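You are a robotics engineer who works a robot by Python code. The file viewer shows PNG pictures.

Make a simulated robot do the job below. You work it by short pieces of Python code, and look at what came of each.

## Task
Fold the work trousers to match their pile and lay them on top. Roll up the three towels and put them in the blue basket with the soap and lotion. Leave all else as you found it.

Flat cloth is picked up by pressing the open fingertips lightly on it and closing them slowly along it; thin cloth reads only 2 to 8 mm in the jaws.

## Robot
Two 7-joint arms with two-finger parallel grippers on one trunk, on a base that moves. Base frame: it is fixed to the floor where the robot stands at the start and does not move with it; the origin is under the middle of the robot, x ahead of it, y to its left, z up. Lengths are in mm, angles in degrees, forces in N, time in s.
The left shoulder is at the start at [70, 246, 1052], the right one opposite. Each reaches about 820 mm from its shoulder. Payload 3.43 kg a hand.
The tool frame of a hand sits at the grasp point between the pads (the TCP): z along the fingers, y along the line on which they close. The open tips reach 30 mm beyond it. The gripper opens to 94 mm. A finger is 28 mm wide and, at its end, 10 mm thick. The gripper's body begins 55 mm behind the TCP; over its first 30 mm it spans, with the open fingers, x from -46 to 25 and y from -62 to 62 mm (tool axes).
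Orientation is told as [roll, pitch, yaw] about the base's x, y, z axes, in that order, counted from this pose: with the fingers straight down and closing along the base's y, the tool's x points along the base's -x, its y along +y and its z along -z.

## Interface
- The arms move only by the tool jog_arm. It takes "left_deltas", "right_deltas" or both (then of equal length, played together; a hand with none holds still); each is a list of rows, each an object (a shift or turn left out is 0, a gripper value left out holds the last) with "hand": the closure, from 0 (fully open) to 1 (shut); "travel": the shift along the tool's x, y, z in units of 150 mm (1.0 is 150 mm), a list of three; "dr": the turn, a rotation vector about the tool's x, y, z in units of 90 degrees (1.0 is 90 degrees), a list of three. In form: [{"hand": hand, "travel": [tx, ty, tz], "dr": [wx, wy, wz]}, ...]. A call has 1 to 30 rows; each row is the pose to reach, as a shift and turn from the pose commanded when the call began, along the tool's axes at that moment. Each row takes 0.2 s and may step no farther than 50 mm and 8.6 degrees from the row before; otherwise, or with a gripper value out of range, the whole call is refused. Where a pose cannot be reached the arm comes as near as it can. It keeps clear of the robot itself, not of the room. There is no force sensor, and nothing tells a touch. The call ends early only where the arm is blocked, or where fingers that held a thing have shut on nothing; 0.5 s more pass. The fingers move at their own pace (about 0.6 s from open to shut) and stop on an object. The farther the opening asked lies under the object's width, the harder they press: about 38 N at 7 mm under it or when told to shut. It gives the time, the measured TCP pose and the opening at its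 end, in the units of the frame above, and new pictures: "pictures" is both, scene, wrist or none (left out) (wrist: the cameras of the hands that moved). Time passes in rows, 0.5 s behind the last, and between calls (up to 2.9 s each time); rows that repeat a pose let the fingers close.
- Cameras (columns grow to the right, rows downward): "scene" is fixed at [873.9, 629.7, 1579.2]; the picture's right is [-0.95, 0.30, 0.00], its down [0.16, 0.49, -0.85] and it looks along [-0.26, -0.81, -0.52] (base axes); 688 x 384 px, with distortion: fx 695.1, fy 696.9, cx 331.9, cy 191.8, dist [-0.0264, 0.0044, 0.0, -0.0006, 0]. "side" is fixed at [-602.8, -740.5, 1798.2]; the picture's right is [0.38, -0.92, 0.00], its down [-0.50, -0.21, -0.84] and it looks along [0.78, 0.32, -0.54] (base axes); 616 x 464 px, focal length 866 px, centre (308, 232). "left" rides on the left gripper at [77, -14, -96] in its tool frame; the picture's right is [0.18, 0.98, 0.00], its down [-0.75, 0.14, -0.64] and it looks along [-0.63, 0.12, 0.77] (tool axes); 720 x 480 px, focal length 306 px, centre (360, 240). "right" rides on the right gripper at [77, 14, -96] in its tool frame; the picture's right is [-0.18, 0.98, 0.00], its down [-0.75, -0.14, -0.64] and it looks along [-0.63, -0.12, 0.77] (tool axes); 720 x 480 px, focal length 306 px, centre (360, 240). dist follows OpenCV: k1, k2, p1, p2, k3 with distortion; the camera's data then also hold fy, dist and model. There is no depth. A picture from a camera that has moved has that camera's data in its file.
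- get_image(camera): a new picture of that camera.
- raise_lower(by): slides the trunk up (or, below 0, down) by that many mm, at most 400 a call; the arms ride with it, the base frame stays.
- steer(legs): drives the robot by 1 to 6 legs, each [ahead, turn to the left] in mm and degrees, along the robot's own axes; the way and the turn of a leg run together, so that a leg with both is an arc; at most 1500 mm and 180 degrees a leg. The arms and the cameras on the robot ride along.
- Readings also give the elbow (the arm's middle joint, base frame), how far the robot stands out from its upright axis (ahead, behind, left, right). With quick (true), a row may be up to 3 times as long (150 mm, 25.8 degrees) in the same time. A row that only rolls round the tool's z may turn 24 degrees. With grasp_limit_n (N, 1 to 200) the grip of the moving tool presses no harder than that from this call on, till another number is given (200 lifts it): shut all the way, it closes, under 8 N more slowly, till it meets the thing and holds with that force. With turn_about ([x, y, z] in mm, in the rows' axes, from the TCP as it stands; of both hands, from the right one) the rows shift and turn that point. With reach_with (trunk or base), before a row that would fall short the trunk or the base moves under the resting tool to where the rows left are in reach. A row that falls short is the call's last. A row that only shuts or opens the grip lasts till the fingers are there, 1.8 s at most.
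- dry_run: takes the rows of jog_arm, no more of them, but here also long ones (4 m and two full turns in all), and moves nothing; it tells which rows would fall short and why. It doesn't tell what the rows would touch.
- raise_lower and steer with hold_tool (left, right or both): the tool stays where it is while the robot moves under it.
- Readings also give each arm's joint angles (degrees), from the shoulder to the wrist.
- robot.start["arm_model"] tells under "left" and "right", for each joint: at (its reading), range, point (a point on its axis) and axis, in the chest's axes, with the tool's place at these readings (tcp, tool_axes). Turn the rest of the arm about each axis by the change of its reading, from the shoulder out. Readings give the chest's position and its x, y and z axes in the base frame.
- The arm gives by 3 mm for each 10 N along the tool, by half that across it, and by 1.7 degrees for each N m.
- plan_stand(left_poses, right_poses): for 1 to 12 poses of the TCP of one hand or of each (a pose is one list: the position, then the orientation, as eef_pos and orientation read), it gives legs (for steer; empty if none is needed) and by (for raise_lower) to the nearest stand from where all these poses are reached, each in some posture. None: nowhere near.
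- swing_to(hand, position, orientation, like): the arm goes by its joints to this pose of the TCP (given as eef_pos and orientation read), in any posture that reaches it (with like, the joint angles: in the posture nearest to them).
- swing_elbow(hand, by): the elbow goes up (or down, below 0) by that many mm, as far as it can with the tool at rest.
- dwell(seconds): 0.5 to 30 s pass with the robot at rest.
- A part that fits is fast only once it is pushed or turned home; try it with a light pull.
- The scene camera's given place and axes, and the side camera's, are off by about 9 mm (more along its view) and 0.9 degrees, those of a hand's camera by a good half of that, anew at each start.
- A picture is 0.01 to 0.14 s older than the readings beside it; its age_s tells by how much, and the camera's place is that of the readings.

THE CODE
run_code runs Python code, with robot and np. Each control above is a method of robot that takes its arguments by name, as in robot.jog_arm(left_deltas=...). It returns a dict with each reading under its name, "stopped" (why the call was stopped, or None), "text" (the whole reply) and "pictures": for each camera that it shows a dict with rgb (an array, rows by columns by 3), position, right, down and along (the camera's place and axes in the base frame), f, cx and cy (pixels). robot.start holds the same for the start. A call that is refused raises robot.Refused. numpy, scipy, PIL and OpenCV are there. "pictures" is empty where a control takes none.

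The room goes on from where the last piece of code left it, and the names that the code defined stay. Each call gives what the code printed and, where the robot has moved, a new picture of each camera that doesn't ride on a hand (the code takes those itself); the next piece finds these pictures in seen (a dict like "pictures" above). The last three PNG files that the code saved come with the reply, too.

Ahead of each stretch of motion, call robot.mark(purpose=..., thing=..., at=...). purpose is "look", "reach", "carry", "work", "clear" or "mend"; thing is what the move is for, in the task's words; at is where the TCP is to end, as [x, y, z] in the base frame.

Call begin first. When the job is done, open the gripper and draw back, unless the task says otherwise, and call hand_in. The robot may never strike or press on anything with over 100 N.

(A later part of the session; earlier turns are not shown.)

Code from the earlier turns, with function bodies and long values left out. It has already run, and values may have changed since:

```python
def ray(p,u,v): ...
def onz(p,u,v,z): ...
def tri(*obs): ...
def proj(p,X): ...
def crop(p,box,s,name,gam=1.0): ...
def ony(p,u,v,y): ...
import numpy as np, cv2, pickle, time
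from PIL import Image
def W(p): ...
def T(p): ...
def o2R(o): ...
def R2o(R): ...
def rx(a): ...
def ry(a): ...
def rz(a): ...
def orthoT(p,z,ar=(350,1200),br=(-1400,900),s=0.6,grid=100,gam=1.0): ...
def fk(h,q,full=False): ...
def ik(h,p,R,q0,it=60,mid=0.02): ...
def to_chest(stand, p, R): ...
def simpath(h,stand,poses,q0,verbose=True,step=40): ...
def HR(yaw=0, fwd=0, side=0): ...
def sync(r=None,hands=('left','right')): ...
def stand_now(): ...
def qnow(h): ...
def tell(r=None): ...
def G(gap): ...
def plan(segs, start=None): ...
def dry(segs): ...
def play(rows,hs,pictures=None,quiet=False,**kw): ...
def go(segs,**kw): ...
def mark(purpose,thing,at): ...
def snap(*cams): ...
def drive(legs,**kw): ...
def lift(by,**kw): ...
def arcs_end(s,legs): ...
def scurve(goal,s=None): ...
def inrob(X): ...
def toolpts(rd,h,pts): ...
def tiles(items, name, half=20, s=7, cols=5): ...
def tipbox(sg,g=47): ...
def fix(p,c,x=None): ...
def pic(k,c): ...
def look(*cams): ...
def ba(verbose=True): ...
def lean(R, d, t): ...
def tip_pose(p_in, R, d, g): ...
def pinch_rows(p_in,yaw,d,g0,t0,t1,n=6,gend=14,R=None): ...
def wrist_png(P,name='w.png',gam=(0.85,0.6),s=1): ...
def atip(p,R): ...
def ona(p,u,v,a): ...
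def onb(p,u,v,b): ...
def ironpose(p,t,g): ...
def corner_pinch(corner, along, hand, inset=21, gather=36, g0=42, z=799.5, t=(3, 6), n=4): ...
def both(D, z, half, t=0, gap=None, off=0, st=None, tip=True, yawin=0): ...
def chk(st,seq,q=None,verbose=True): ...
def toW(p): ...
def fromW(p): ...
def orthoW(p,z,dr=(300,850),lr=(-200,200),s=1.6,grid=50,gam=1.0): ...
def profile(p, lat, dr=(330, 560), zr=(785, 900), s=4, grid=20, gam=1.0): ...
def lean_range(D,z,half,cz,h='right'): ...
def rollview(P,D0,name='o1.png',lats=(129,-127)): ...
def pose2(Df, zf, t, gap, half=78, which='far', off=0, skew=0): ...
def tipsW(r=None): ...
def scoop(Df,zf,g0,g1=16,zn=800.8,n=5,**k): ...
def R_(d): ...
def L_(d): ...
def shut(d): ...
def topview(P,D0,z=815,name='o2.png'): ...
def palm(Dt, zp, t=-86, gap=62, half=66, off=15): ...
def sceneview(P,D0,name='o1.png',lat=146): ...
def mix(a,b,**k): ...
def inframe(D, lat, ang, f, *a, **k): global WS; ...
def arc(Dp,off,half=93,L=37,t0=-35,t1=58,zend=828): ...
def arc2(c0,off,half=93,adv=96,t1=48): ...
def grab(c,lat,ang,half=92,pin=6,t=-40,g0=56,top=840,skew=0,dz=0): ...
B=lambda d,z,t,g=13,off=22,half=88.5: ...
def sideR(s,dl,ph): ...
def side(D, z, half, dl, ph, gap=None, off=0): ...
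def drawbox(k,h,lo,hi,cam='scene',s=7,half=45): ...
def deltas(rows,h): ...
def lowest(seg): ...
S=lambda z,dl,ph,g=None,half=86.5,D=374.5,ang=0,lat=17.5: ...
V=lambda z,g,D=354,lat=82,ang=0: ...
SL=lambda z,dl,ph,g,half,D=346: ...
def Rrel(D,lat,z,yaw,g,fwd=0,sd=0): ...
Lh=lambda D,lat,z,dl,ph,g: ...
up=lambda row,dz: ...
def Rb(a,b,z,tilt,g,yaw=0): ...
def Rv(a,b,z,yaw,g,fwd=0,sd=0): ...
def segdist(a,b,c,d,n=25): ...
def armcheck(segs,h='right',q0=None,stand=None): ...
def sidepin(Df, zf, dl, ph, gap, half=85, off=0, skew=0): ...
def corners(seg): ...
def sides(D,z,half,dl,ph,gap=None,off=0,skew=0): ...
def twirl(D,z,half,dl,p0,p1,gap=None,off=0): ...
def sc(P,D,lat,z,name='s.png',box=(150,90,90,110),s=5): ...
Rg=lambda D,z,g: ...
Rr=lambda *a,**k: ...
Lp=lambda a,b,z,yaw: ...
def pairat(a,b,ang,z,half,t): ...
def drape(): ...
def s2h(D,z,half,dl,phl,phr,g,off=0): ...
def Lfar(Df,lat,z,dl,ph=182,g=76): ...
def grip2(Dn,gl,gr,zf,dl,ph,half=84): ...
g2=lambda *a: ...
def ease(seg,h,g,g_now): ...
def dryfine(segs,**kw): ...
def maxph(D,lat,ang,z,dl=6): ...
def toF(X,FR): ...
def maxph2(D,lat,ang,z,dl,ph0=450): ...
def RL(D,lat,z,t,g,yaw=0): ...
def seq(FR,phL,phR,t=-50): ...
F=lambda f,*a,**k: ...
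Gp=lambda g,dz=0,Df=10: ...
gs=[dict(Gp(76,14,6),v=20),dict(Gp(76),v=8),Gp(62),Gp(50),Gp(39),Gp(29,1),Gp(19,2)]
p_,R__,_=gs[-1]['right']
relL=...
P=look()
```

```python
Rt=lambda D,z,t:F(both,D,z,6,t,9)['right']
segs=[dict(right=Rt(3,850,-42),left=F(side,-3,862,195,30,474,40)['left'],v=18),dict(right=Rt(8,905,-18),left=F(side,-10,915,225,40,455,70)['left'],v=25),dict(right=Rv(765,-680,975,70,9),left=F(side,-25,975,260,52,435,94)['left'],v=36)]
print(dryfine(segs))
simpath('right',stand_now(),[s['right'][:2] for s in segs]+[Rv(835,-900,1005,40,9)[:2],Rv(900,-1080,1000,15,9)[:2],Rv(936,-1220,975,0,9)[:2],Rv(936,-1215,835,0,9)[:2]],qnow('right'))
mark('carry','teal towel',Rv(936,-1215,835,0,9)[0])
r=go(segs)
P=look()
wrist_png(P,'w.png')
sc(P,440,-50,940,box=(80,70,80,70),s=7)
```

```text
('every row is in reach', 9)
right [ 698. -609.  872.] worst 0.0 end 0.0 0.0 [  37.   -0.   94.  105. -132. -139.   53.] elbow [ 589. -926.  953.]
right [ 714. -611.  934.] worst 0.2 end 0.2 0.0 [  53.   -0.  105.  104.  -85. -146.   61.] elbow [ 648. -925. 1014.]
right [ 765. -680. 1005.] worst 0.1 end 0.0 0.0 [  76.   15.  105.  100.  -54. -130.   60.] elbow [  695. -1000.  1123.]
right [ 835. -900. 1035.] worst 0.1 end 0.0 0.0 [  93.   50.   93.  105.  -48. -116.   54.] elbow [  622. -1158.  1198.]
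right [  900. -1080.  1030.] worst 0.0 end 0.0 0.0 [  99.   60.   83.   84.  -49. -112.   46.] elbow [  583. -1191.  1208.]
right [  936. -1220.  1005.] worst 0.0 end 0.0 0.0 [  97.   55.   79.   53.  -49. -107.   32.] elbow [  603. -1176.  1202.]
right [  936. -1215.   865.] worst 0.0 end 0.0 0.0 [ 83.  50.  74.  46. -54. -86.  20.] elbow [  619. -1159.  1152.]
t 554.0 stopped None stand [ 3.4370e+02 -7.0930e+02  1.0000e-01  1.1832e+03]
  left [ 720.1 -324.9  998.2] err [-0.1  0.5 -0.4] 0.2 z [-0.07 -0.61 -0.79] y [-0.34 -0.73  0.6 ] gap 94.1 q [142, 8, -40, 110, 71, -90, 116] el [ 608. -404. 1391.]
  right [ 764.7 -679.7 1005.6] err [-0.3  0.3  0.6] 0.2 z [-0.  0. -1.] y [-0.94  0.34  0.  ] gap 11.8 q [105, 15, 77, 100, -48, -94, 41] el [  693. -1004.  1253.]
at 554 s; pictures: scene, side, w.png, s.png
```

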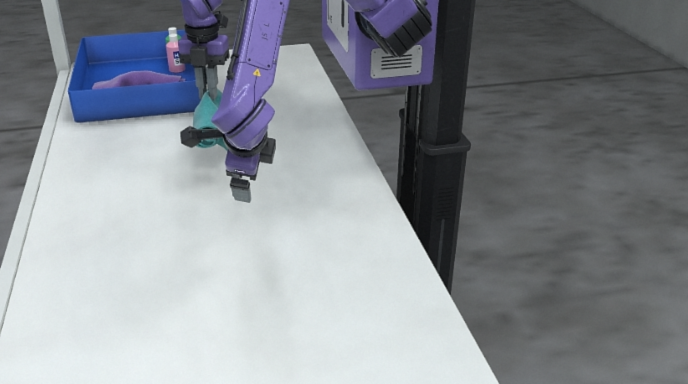

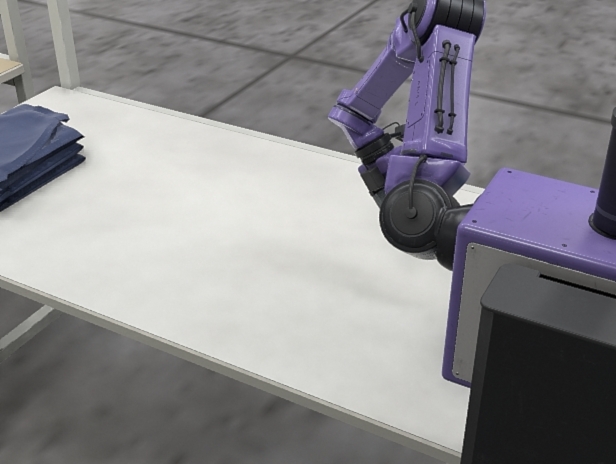

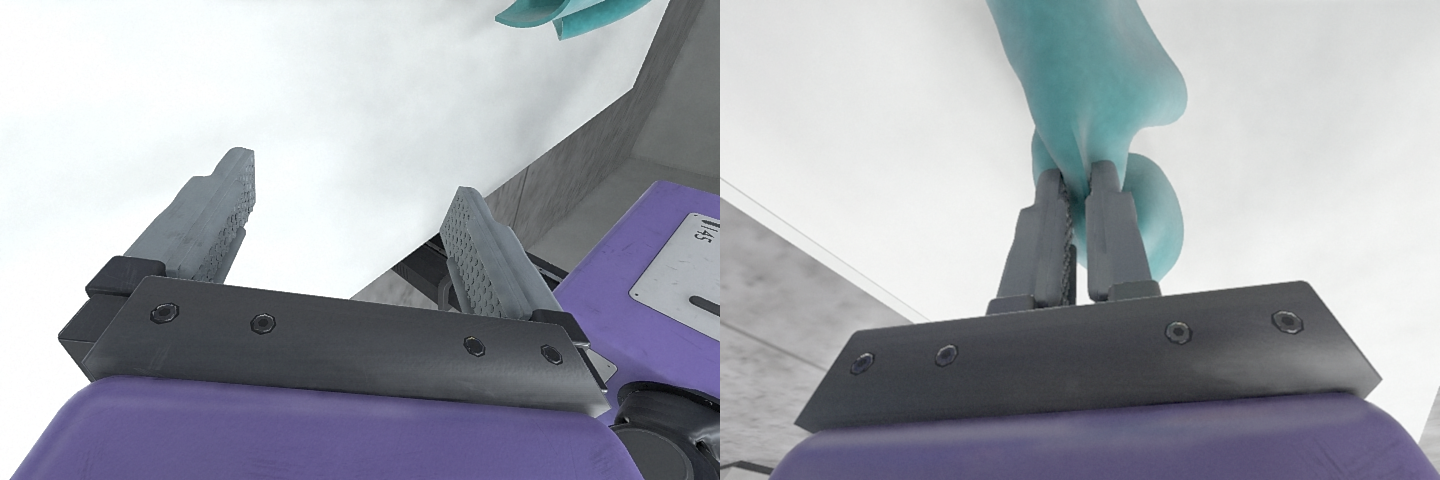

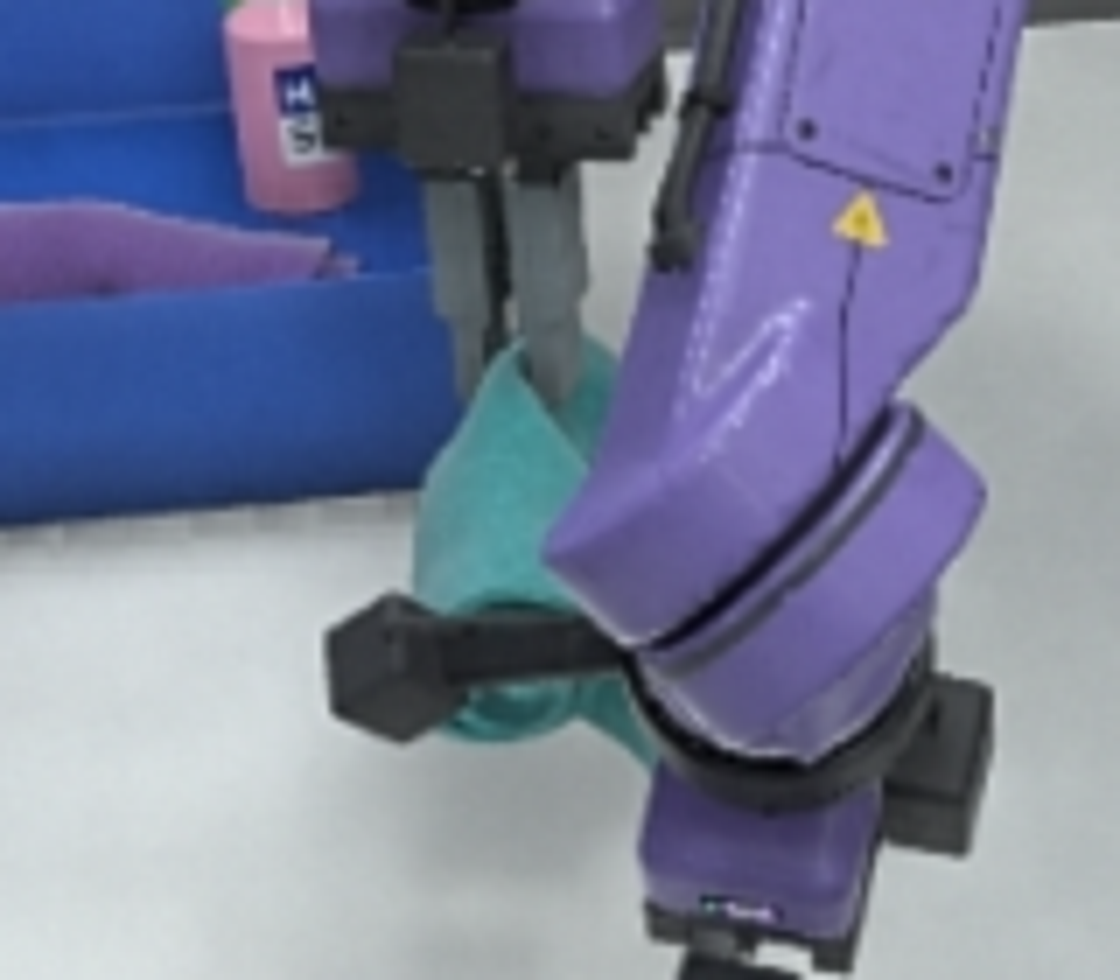

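```python
segs=[dict(right=Rv(800,-790,1025,55,3),v=36),dict(right=Rv(860,-960,1045,30,3),v=42),dict(right=Rv(915,-1120,1035,10,3),v=42),dict(right=Rv(940,-1215,1000,0,3),v=30)]
print(dryfine(segs))
r=go(segs)
P=look()
wrist_png({'right':P['right']},'w.png')
Image.fromarray(P['scene']['rgb']).crop((20,0,260,135)).resize((1440,810),Image.BICUBIC).save('s.png')
```

```text
('every row is in reach', 18)
t 560.4 stopped None stand [ 3.4360e+02 -7.0970e+02  1.0000e-01  1.1836e+03]
  left [ 720.3 -325.3  998.4] err [ 0.1  0.2 -0.2] 0.1 z [-0.06 -0.61 -0.79] y [-0.34 -0.73  0.6 ] gap 94.1 q [142, 8, -40, 110, 71, -90, 116] el [ 608. -404. 1392.]
  right [  939.6 -1214.7  1029.7] err [-0.4  0.3 -0.3] 0.4 z [-0. -0. -1.] y [-0.01  1.    0.  ] gap 8.3 q [106, 52, 66, 52, -42, -106, 30] el [  608. -1169.  1227.]
at 561 s; pictures: scene, side, w.png, s.png
```

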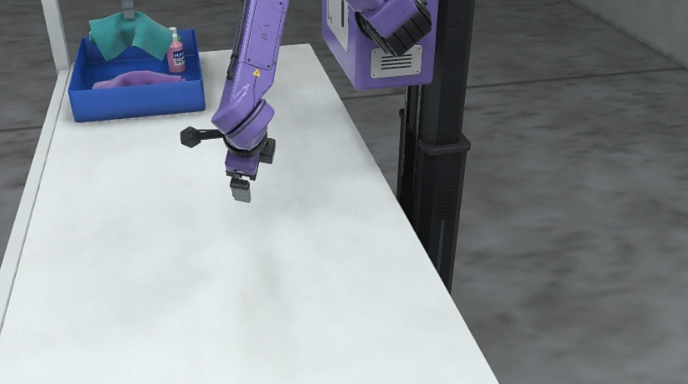

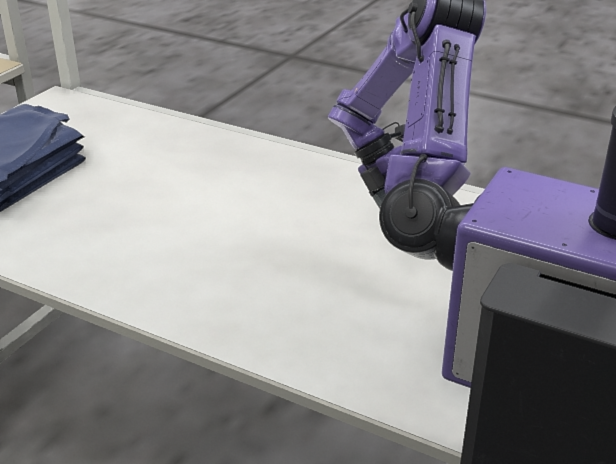

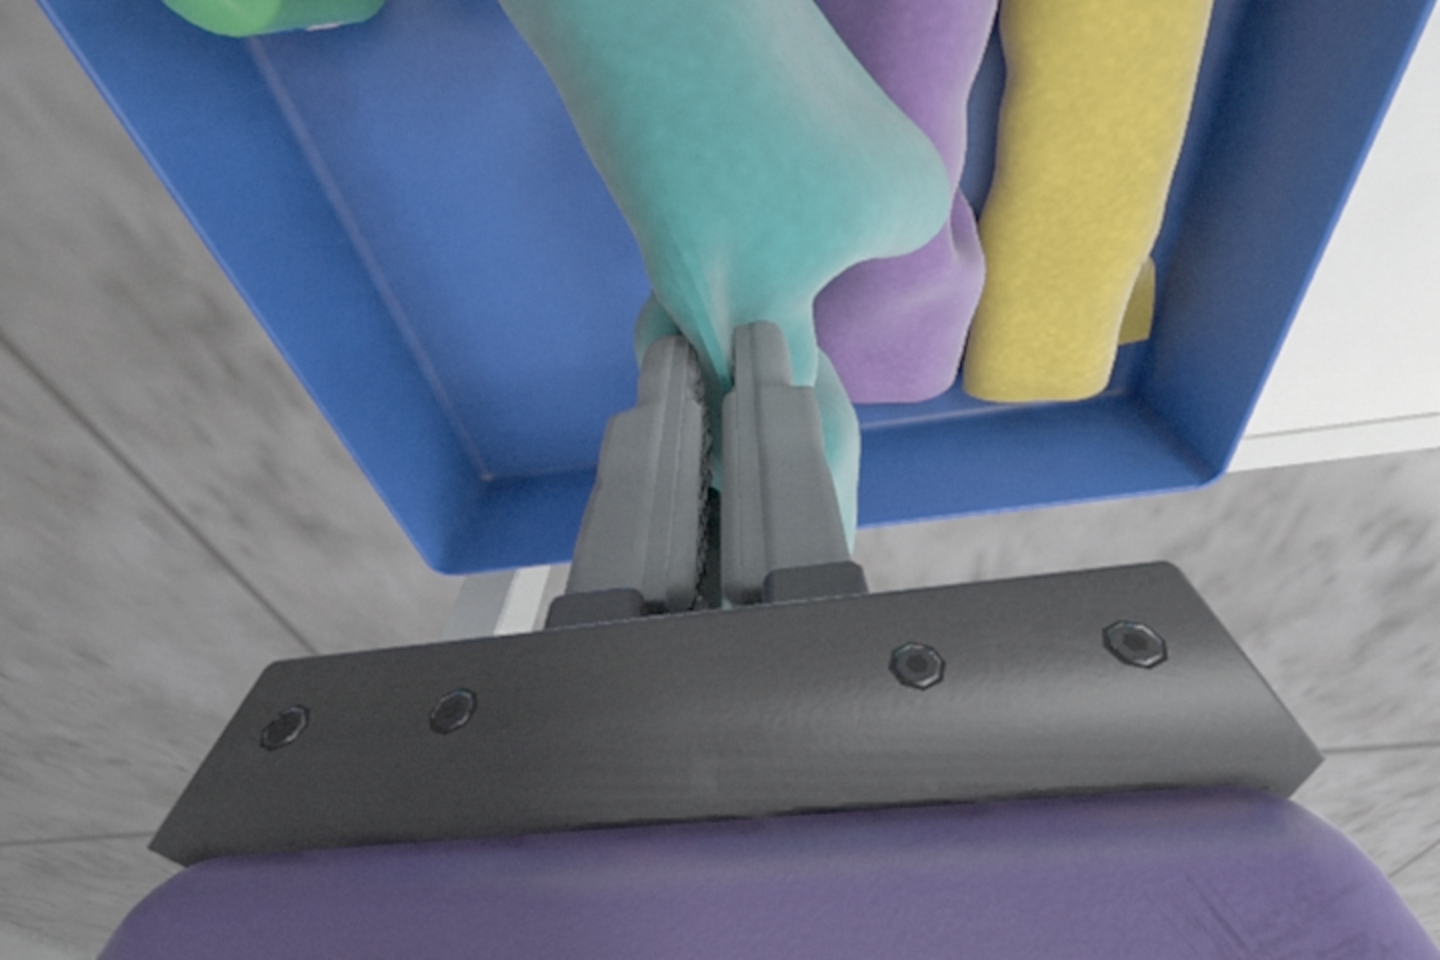

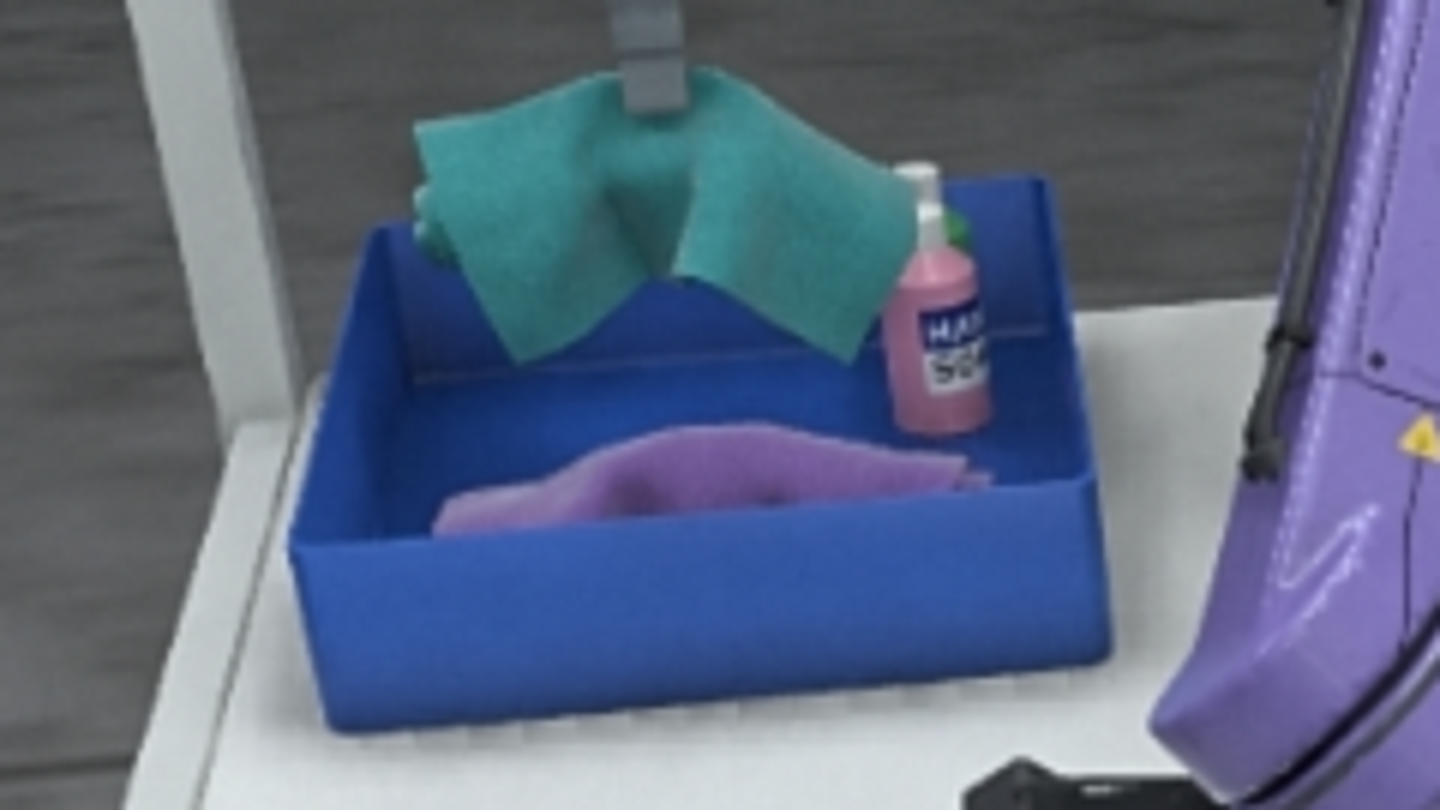

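```python
for (u,v),b in[((522,364),-1180),((850,364),-1180),((418,125),-1210),((440,262),-1215),((915,190),-1210),((905,265),-1215),((665,280),-1190),((650,165),-1200)]:
    print((u,v),onb(P['scene'],20+u/6,v/6,b).round(0))
for uv,z in[((950/2,190/2),965),((505/2,0),965),((825/2,0),960),((635/2,330/2),965),((858/2,450/2),960)]:
    print(uv,T(onz(P['right'],*uv,z)).round(0))
```

```text
(522, 364) [ 1018. -1180.   894.]
(850, 364) [  872. -1180.   881.]
(418, 125) [ 1049. -1210.   999.]
(440, 262) [ 1051. -1215.   933.]
(915, 190) [  833. -1210.   952.]
(905, 265) [  842. -1215.   914.]
(665, 280) [  950. -1190.   925.]
(650, 165) [  950. -1200.   976.]
(475.0, 95.0) [  917. -1156.   965.]
(252.5, 0) [  864. -1247.   965.]
(412.5, 0) [  876. -1182.   960.]
(317.5, 165.0) [  939. -1240.   965.]
(429.0, 225.0) [  995. -1180.   960.]
at 561 s; pictures: none, as the robot has not moved
```

```python
segs=[Rr(948,-1234,960,-7,3,v=25),Rr(948,-1235,922,-7,3,v=19),Rr(948,-1222,903,-6,3,v=12),Rr(947,-1208,882,-5,3,v=13),Rr(946,-1206,860,-4,3,v=12),Rr(945,-1208,840,-4,3,v=10)]
print(dryfine(segs))
r=go(segs)
P=look()
wrist_png({'right':P['right']},'w.png')
Image.fromarray(P['scene']['rgb']).crop((20,0,260,135)).resize((1440,810),Image.BICUBIC).save('s.png')
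```

```text
('every row is in reach', 14)
t 566.9 stopped None stand [ 3.4350e+02 -7.0970e+02  1.0000e-01  1.1828e+03]
  left [ 720.2 -325.3  998.4] err [ 0.   0.1 -0.2] 0.1 z [-0.06 -0.61 -0.79] y [-0.34 -0.73  0.6 ] gap 94.1 q [142, 8, -40, 110, 71, -90, 116] el [ 608. -404. 1391.]
  right [  944.5 -1207.8   870.8] err [-0.5  0.2  0.8] 0.2 z [ 0.  0. -1.] y [0.07 1.   0.  ] gap 8.3 q [89, 47, 63, 45, -46, -83, 22] el [  631. -1149.  1165.]
at 567 s; pictures: scene, side, w.png, s.png
```

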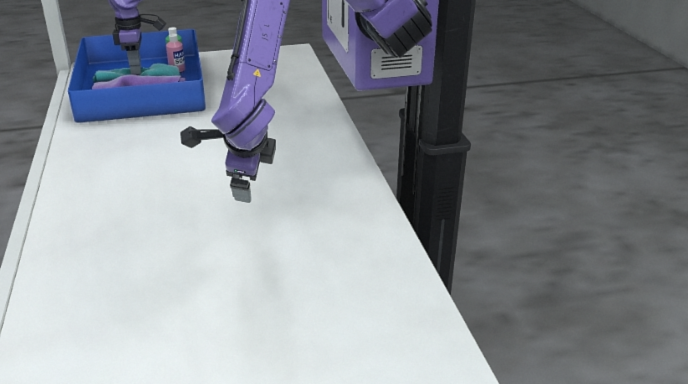

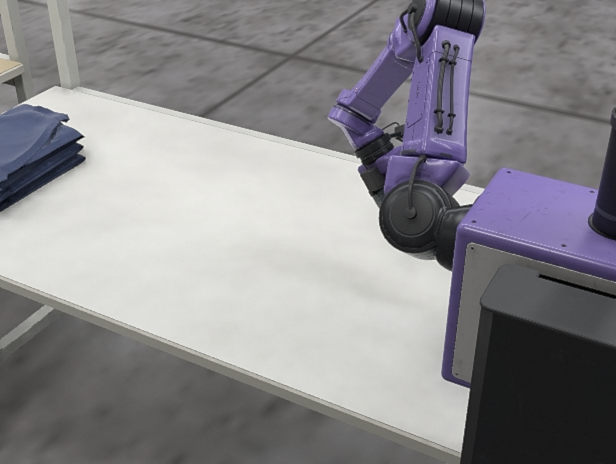

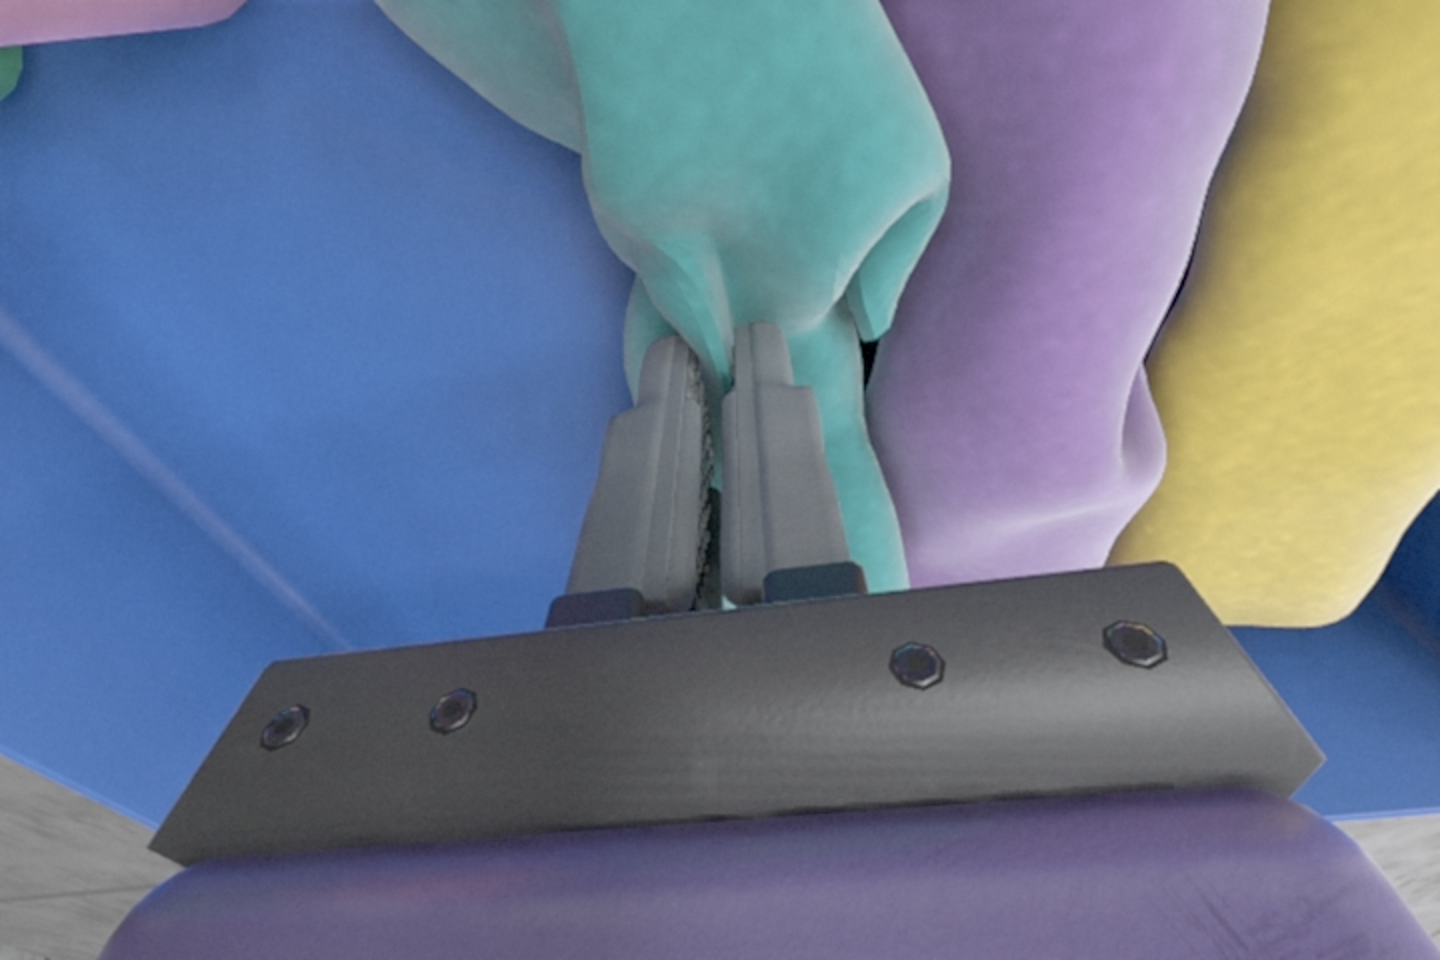

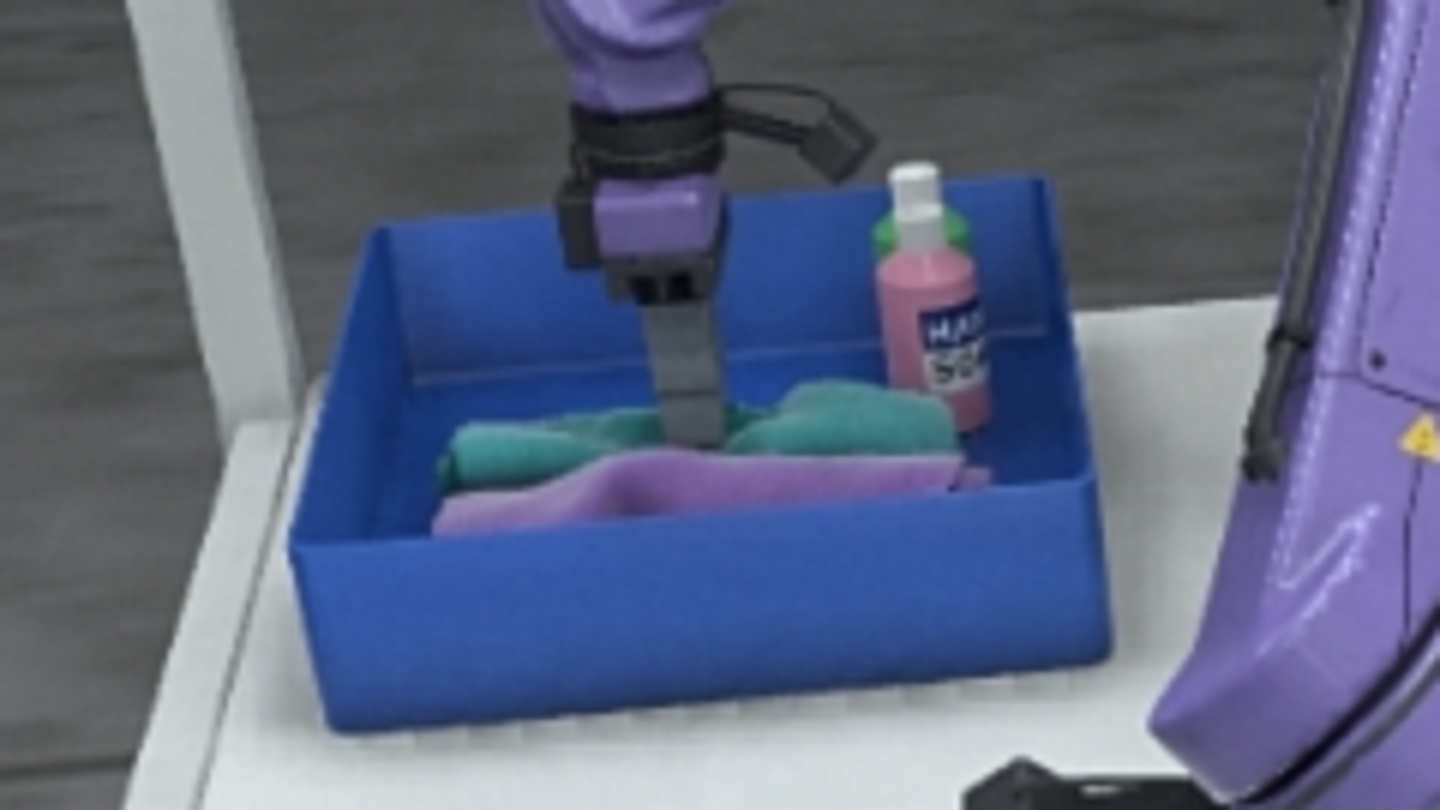

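```python
Image.fromarray(orthoT(P['right'],830,ar=(800,1110),br=(-1340,-1040),s=3,grid=20,gam=.7)).save('o2.png')
for (u,v),b in[((440,470),-1210),((455,428),-1210),((810,382),-1215),((950,400),-1215),((955,445),-1215),((780,405),-1215)]:
    print((u,v),onb(P['scene'],20+u/6,v/6,b).round(0))
```

```text
(440, 470) [ 1067. -1210.   834.]
(455, 428) [ 1057. -1210.   854.]
(810, 382) [  893. -1215.   861.]
(950, 400) [  829. -1215.   846.]
(955, 445) [  829. -1215.   823.]
(780, 405) [  908. -1215.   850.]
at 567 s; pictures: o2.png
```

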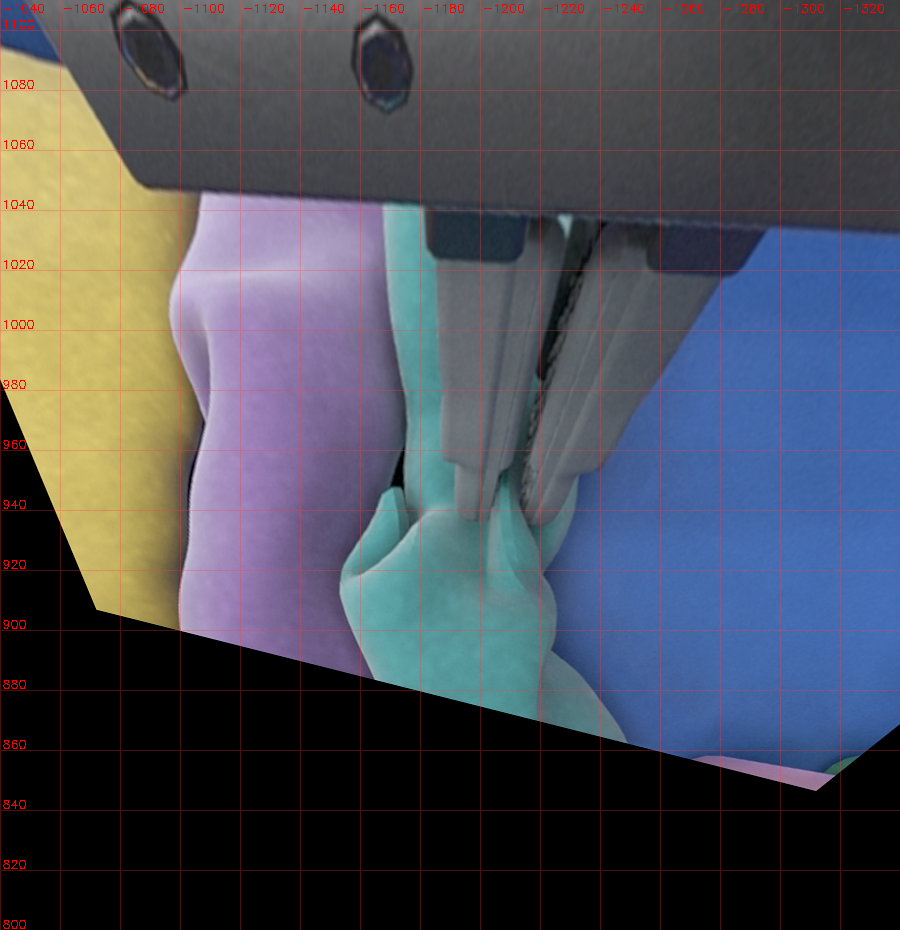

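```python
segs=[Rr(961,-1217,846,-3,3,v=9),Rr(960,-1218,842,-3,3)]
r=go(segs,quiet=True)
segs=[Rr(960,-1218,843,-3,22),Rr(960,-1218,846,-3,40),Rr(958,-1217,880,-3,50,v=17),Rr(925,-1205,960,0,70,v=35),Rr(865,-1185,1010,4,94,v=35)]
print(dryfine(segs))
mark('clear','teal towel',segs[-1]['right'][0])
r=go(segs)
P=look()
wrist_png({'right':P['right']},'w.png')
Image.fromarray(P['scene']['rgb']).crop((20,0,260,135)).resize((1440,810),Image.BICUBIC).save('s.png')
Image.fromarray(orthoT(P['right'],828,ar=(760,1120),br=(-1420,-980),s=2.4,grid=50,gam=.7)).save('o2.png')
```

```text
('every row is in reach', 11)
t 570.9 stopped None stand [ 3.4390e+02 -7.0990e+02  1.0000e-01  1.1826e+03]
  left [ 720.5 -325.5  998.4] err [ 0.2 -0.  -0.2] 0.1 z [-0.06 -0.61 -0.79] y [-0.34 -0.73  0.6 ] gap 94.1 q [142, 8, -40, 110, 71, -90, 116] el [ 608. -404. 1391.]
  right [  865.  -1185.2  1039.9] err [ 0.  -0.2 -0.1] 0.1 z [ 0.  0. -1.] y [-0.07  1.    0.  ] gap 94.1 q [117, 70, 63, 83, -46, -109, 42] el [  530. -1219.  1227.]
at 571 s; pictures: scene, side, w.png, s.png, o2.png
```

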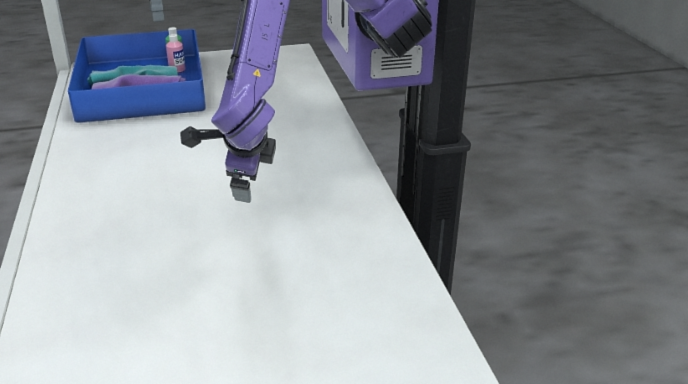

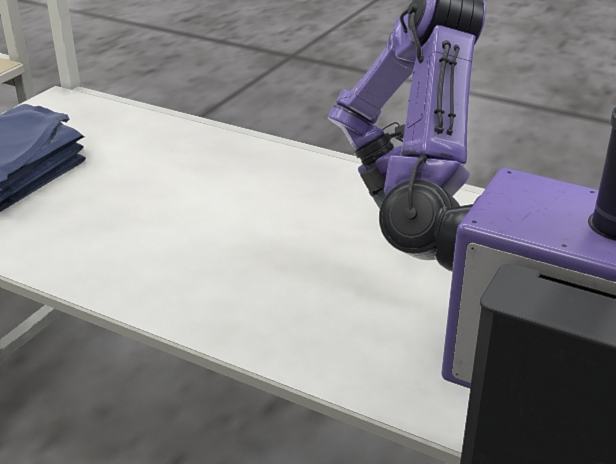

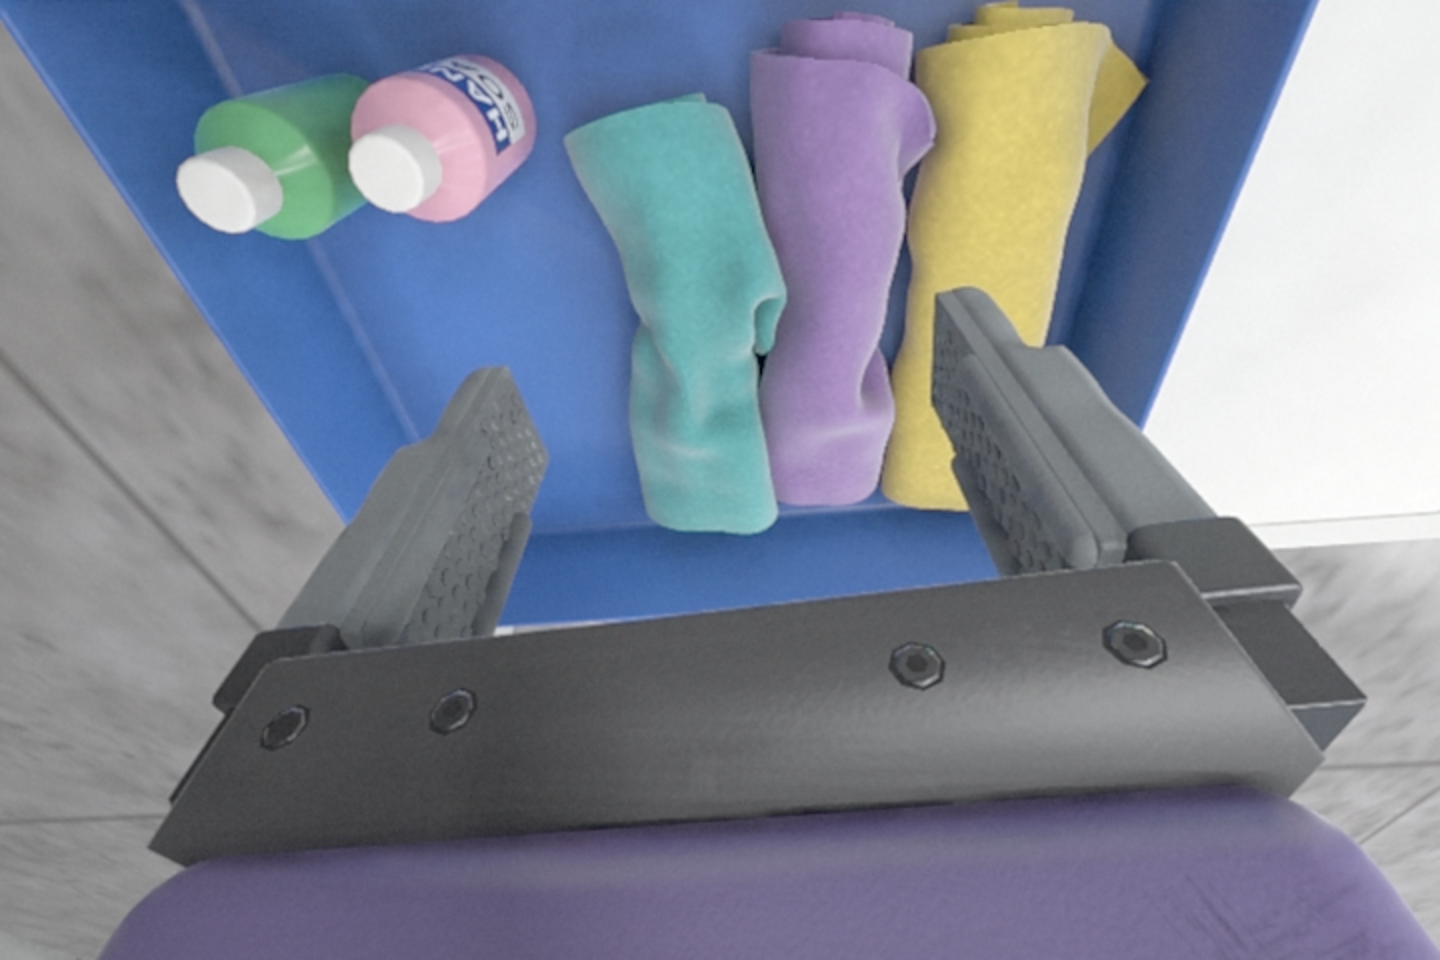

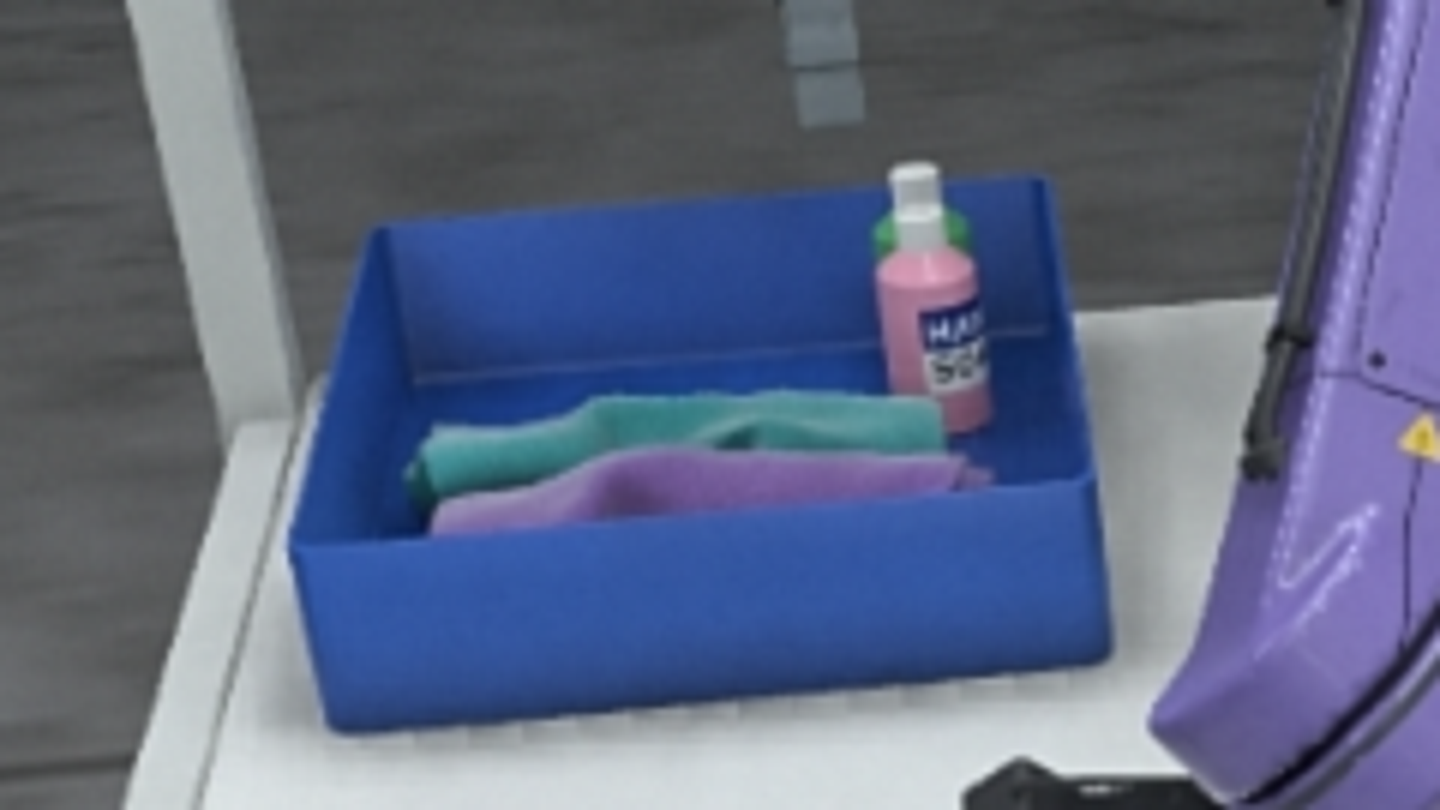

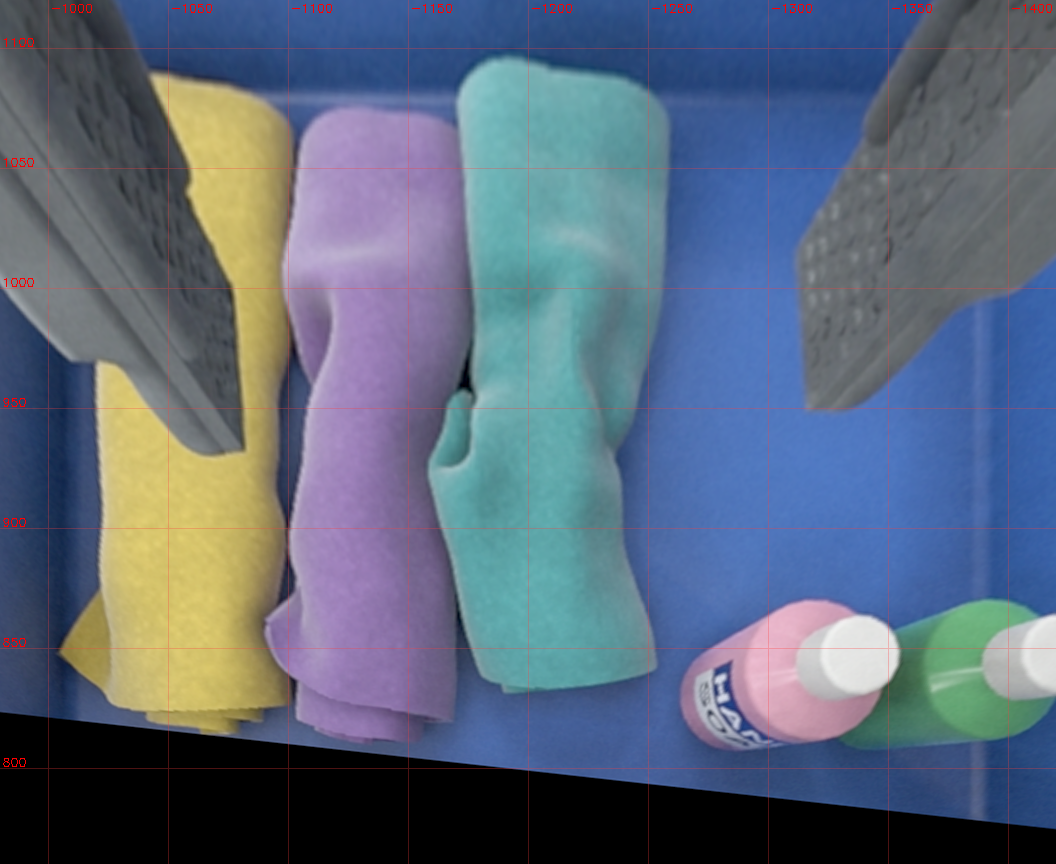

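```python
segs=[Rr(700,-1080,1040,15,94,v=40)]
t,n=dryfine(segs);print(t);assert 'every row' in t
mark('clear','blue basket',segs[-1]['right'][0])
r=go(segs)
P=look()
st=robot.start['pictures'];print(list(st))
A=np.hstack([st['scene']['rgb'],P['scene']['rgb']]);Image.fromarray(A).save('s.png')
B_=np.hstack([st['side']['rgb'],P['side']['rgb']]);Image.fromarray(B_).save('d.png')
Image.fromarray(np.hstack([st['side']['rgb'][70:250,0:200],P['side']['rgb'][70:250,0:200]])).resize((1600,720),Image.BICUBIC).save('o1.png')
```

```text
every row is in reach
t 572.7 stopped None stand [ 3.4420e+02 -7.1000e+02  1.0000e-01  1.1826e+03]
  left [ 720.8 -325.6  998.3] err [ 0.5 -0.2 -0.3] 0.1 z [-0.06 -0.61 -0.79] y [-0.34 -0.73  0.6 ] gap 94.1 q [142, 8, -40, 110, 71, -90, 116] el [ 608. -404. 1391.]
  right [  700.3 -1080.6  1069.3] err [ 0.3 -0.6 -0.7] 0.0 z [ 0.  0. -1.] y [-0.26  0.97  0.  ] gap 94.1 q [131, 96, 65, 130, -34, -132, 69] el [  422. -1247.  1172.]
['scene', 'right', 'left', 'side']
at 573 s; pictures: scene, side, s.png, d.png, o1.png
```

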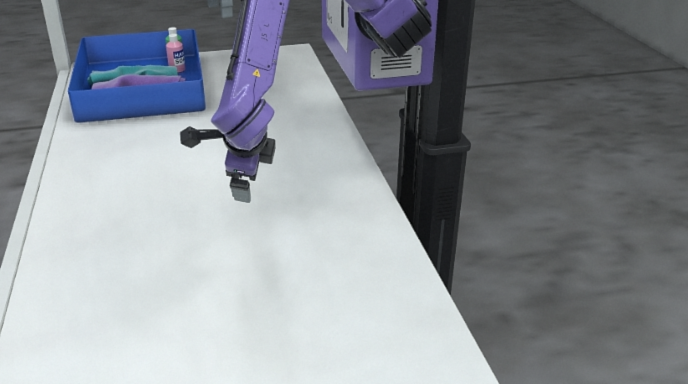

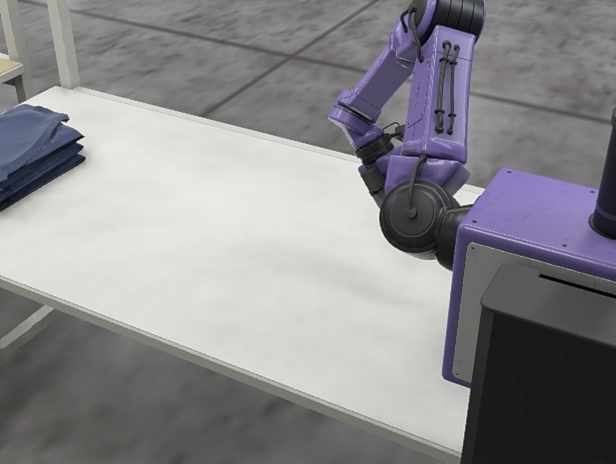

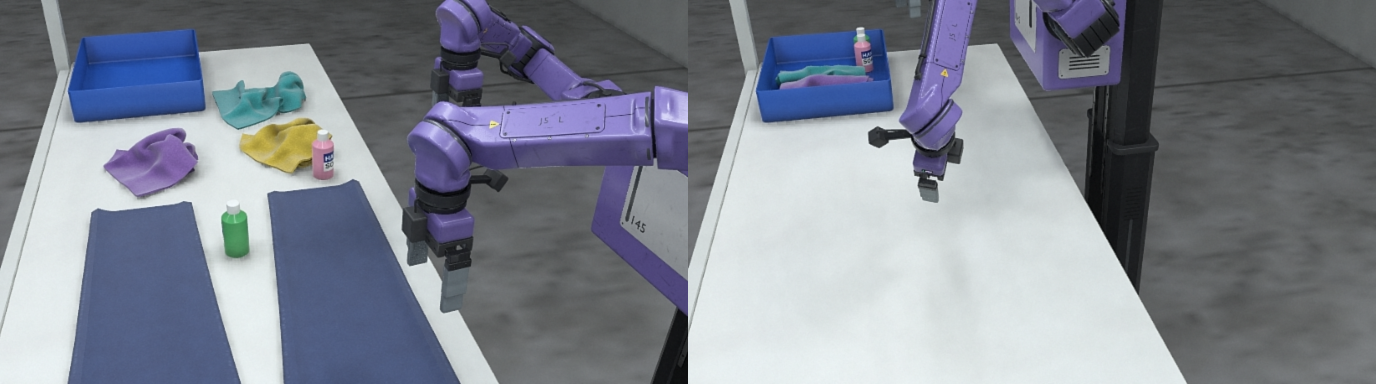

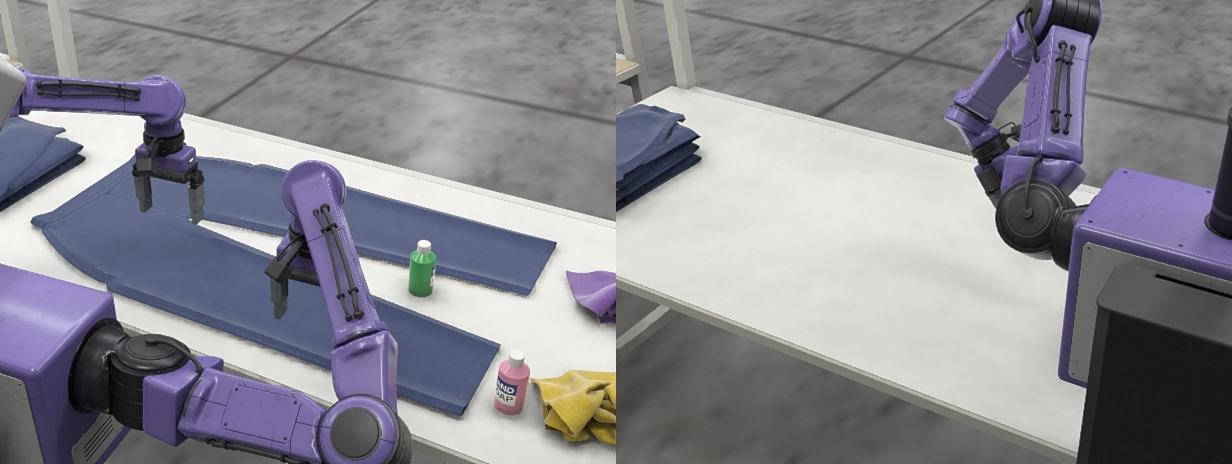

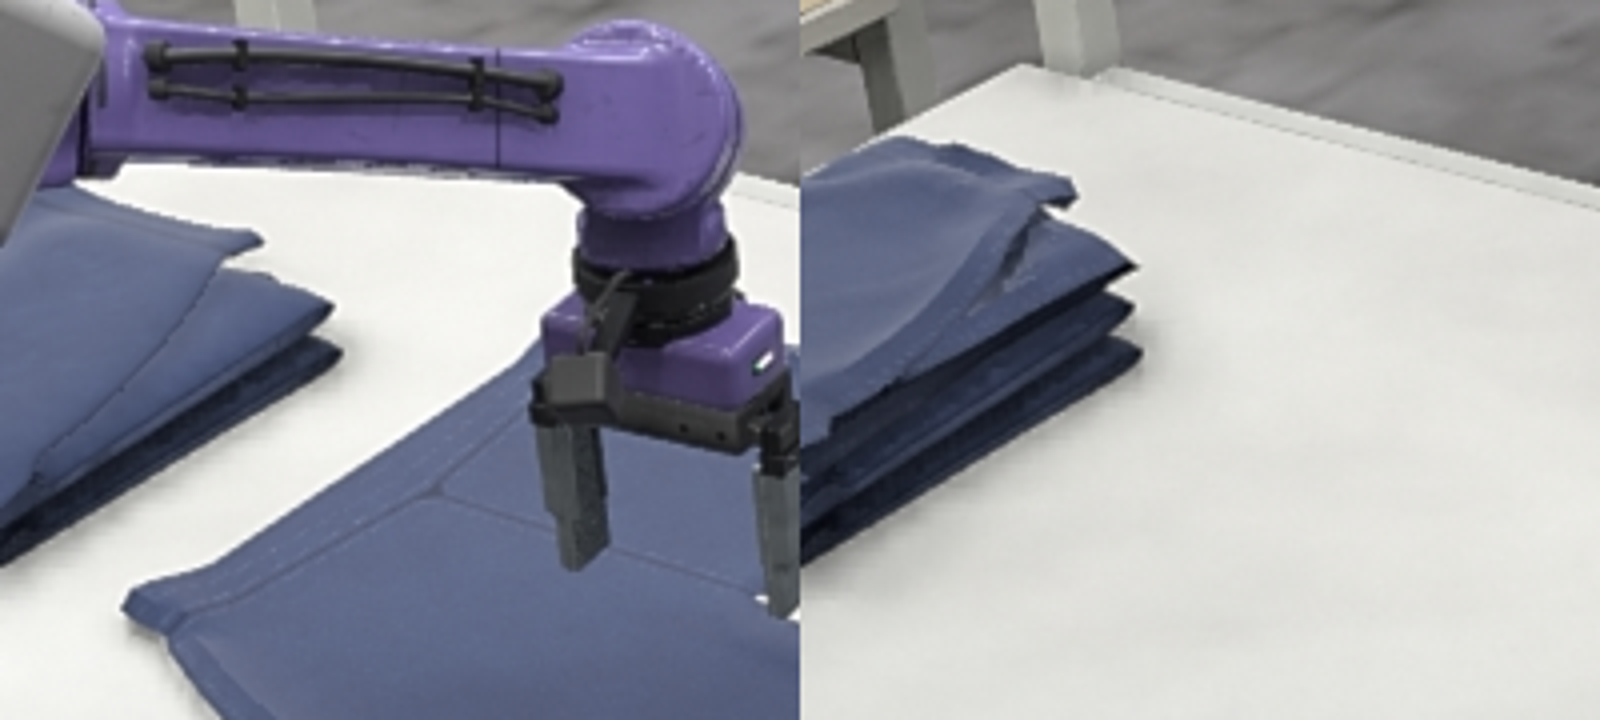

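Request:
hand_in()

```text
Handed in.
```

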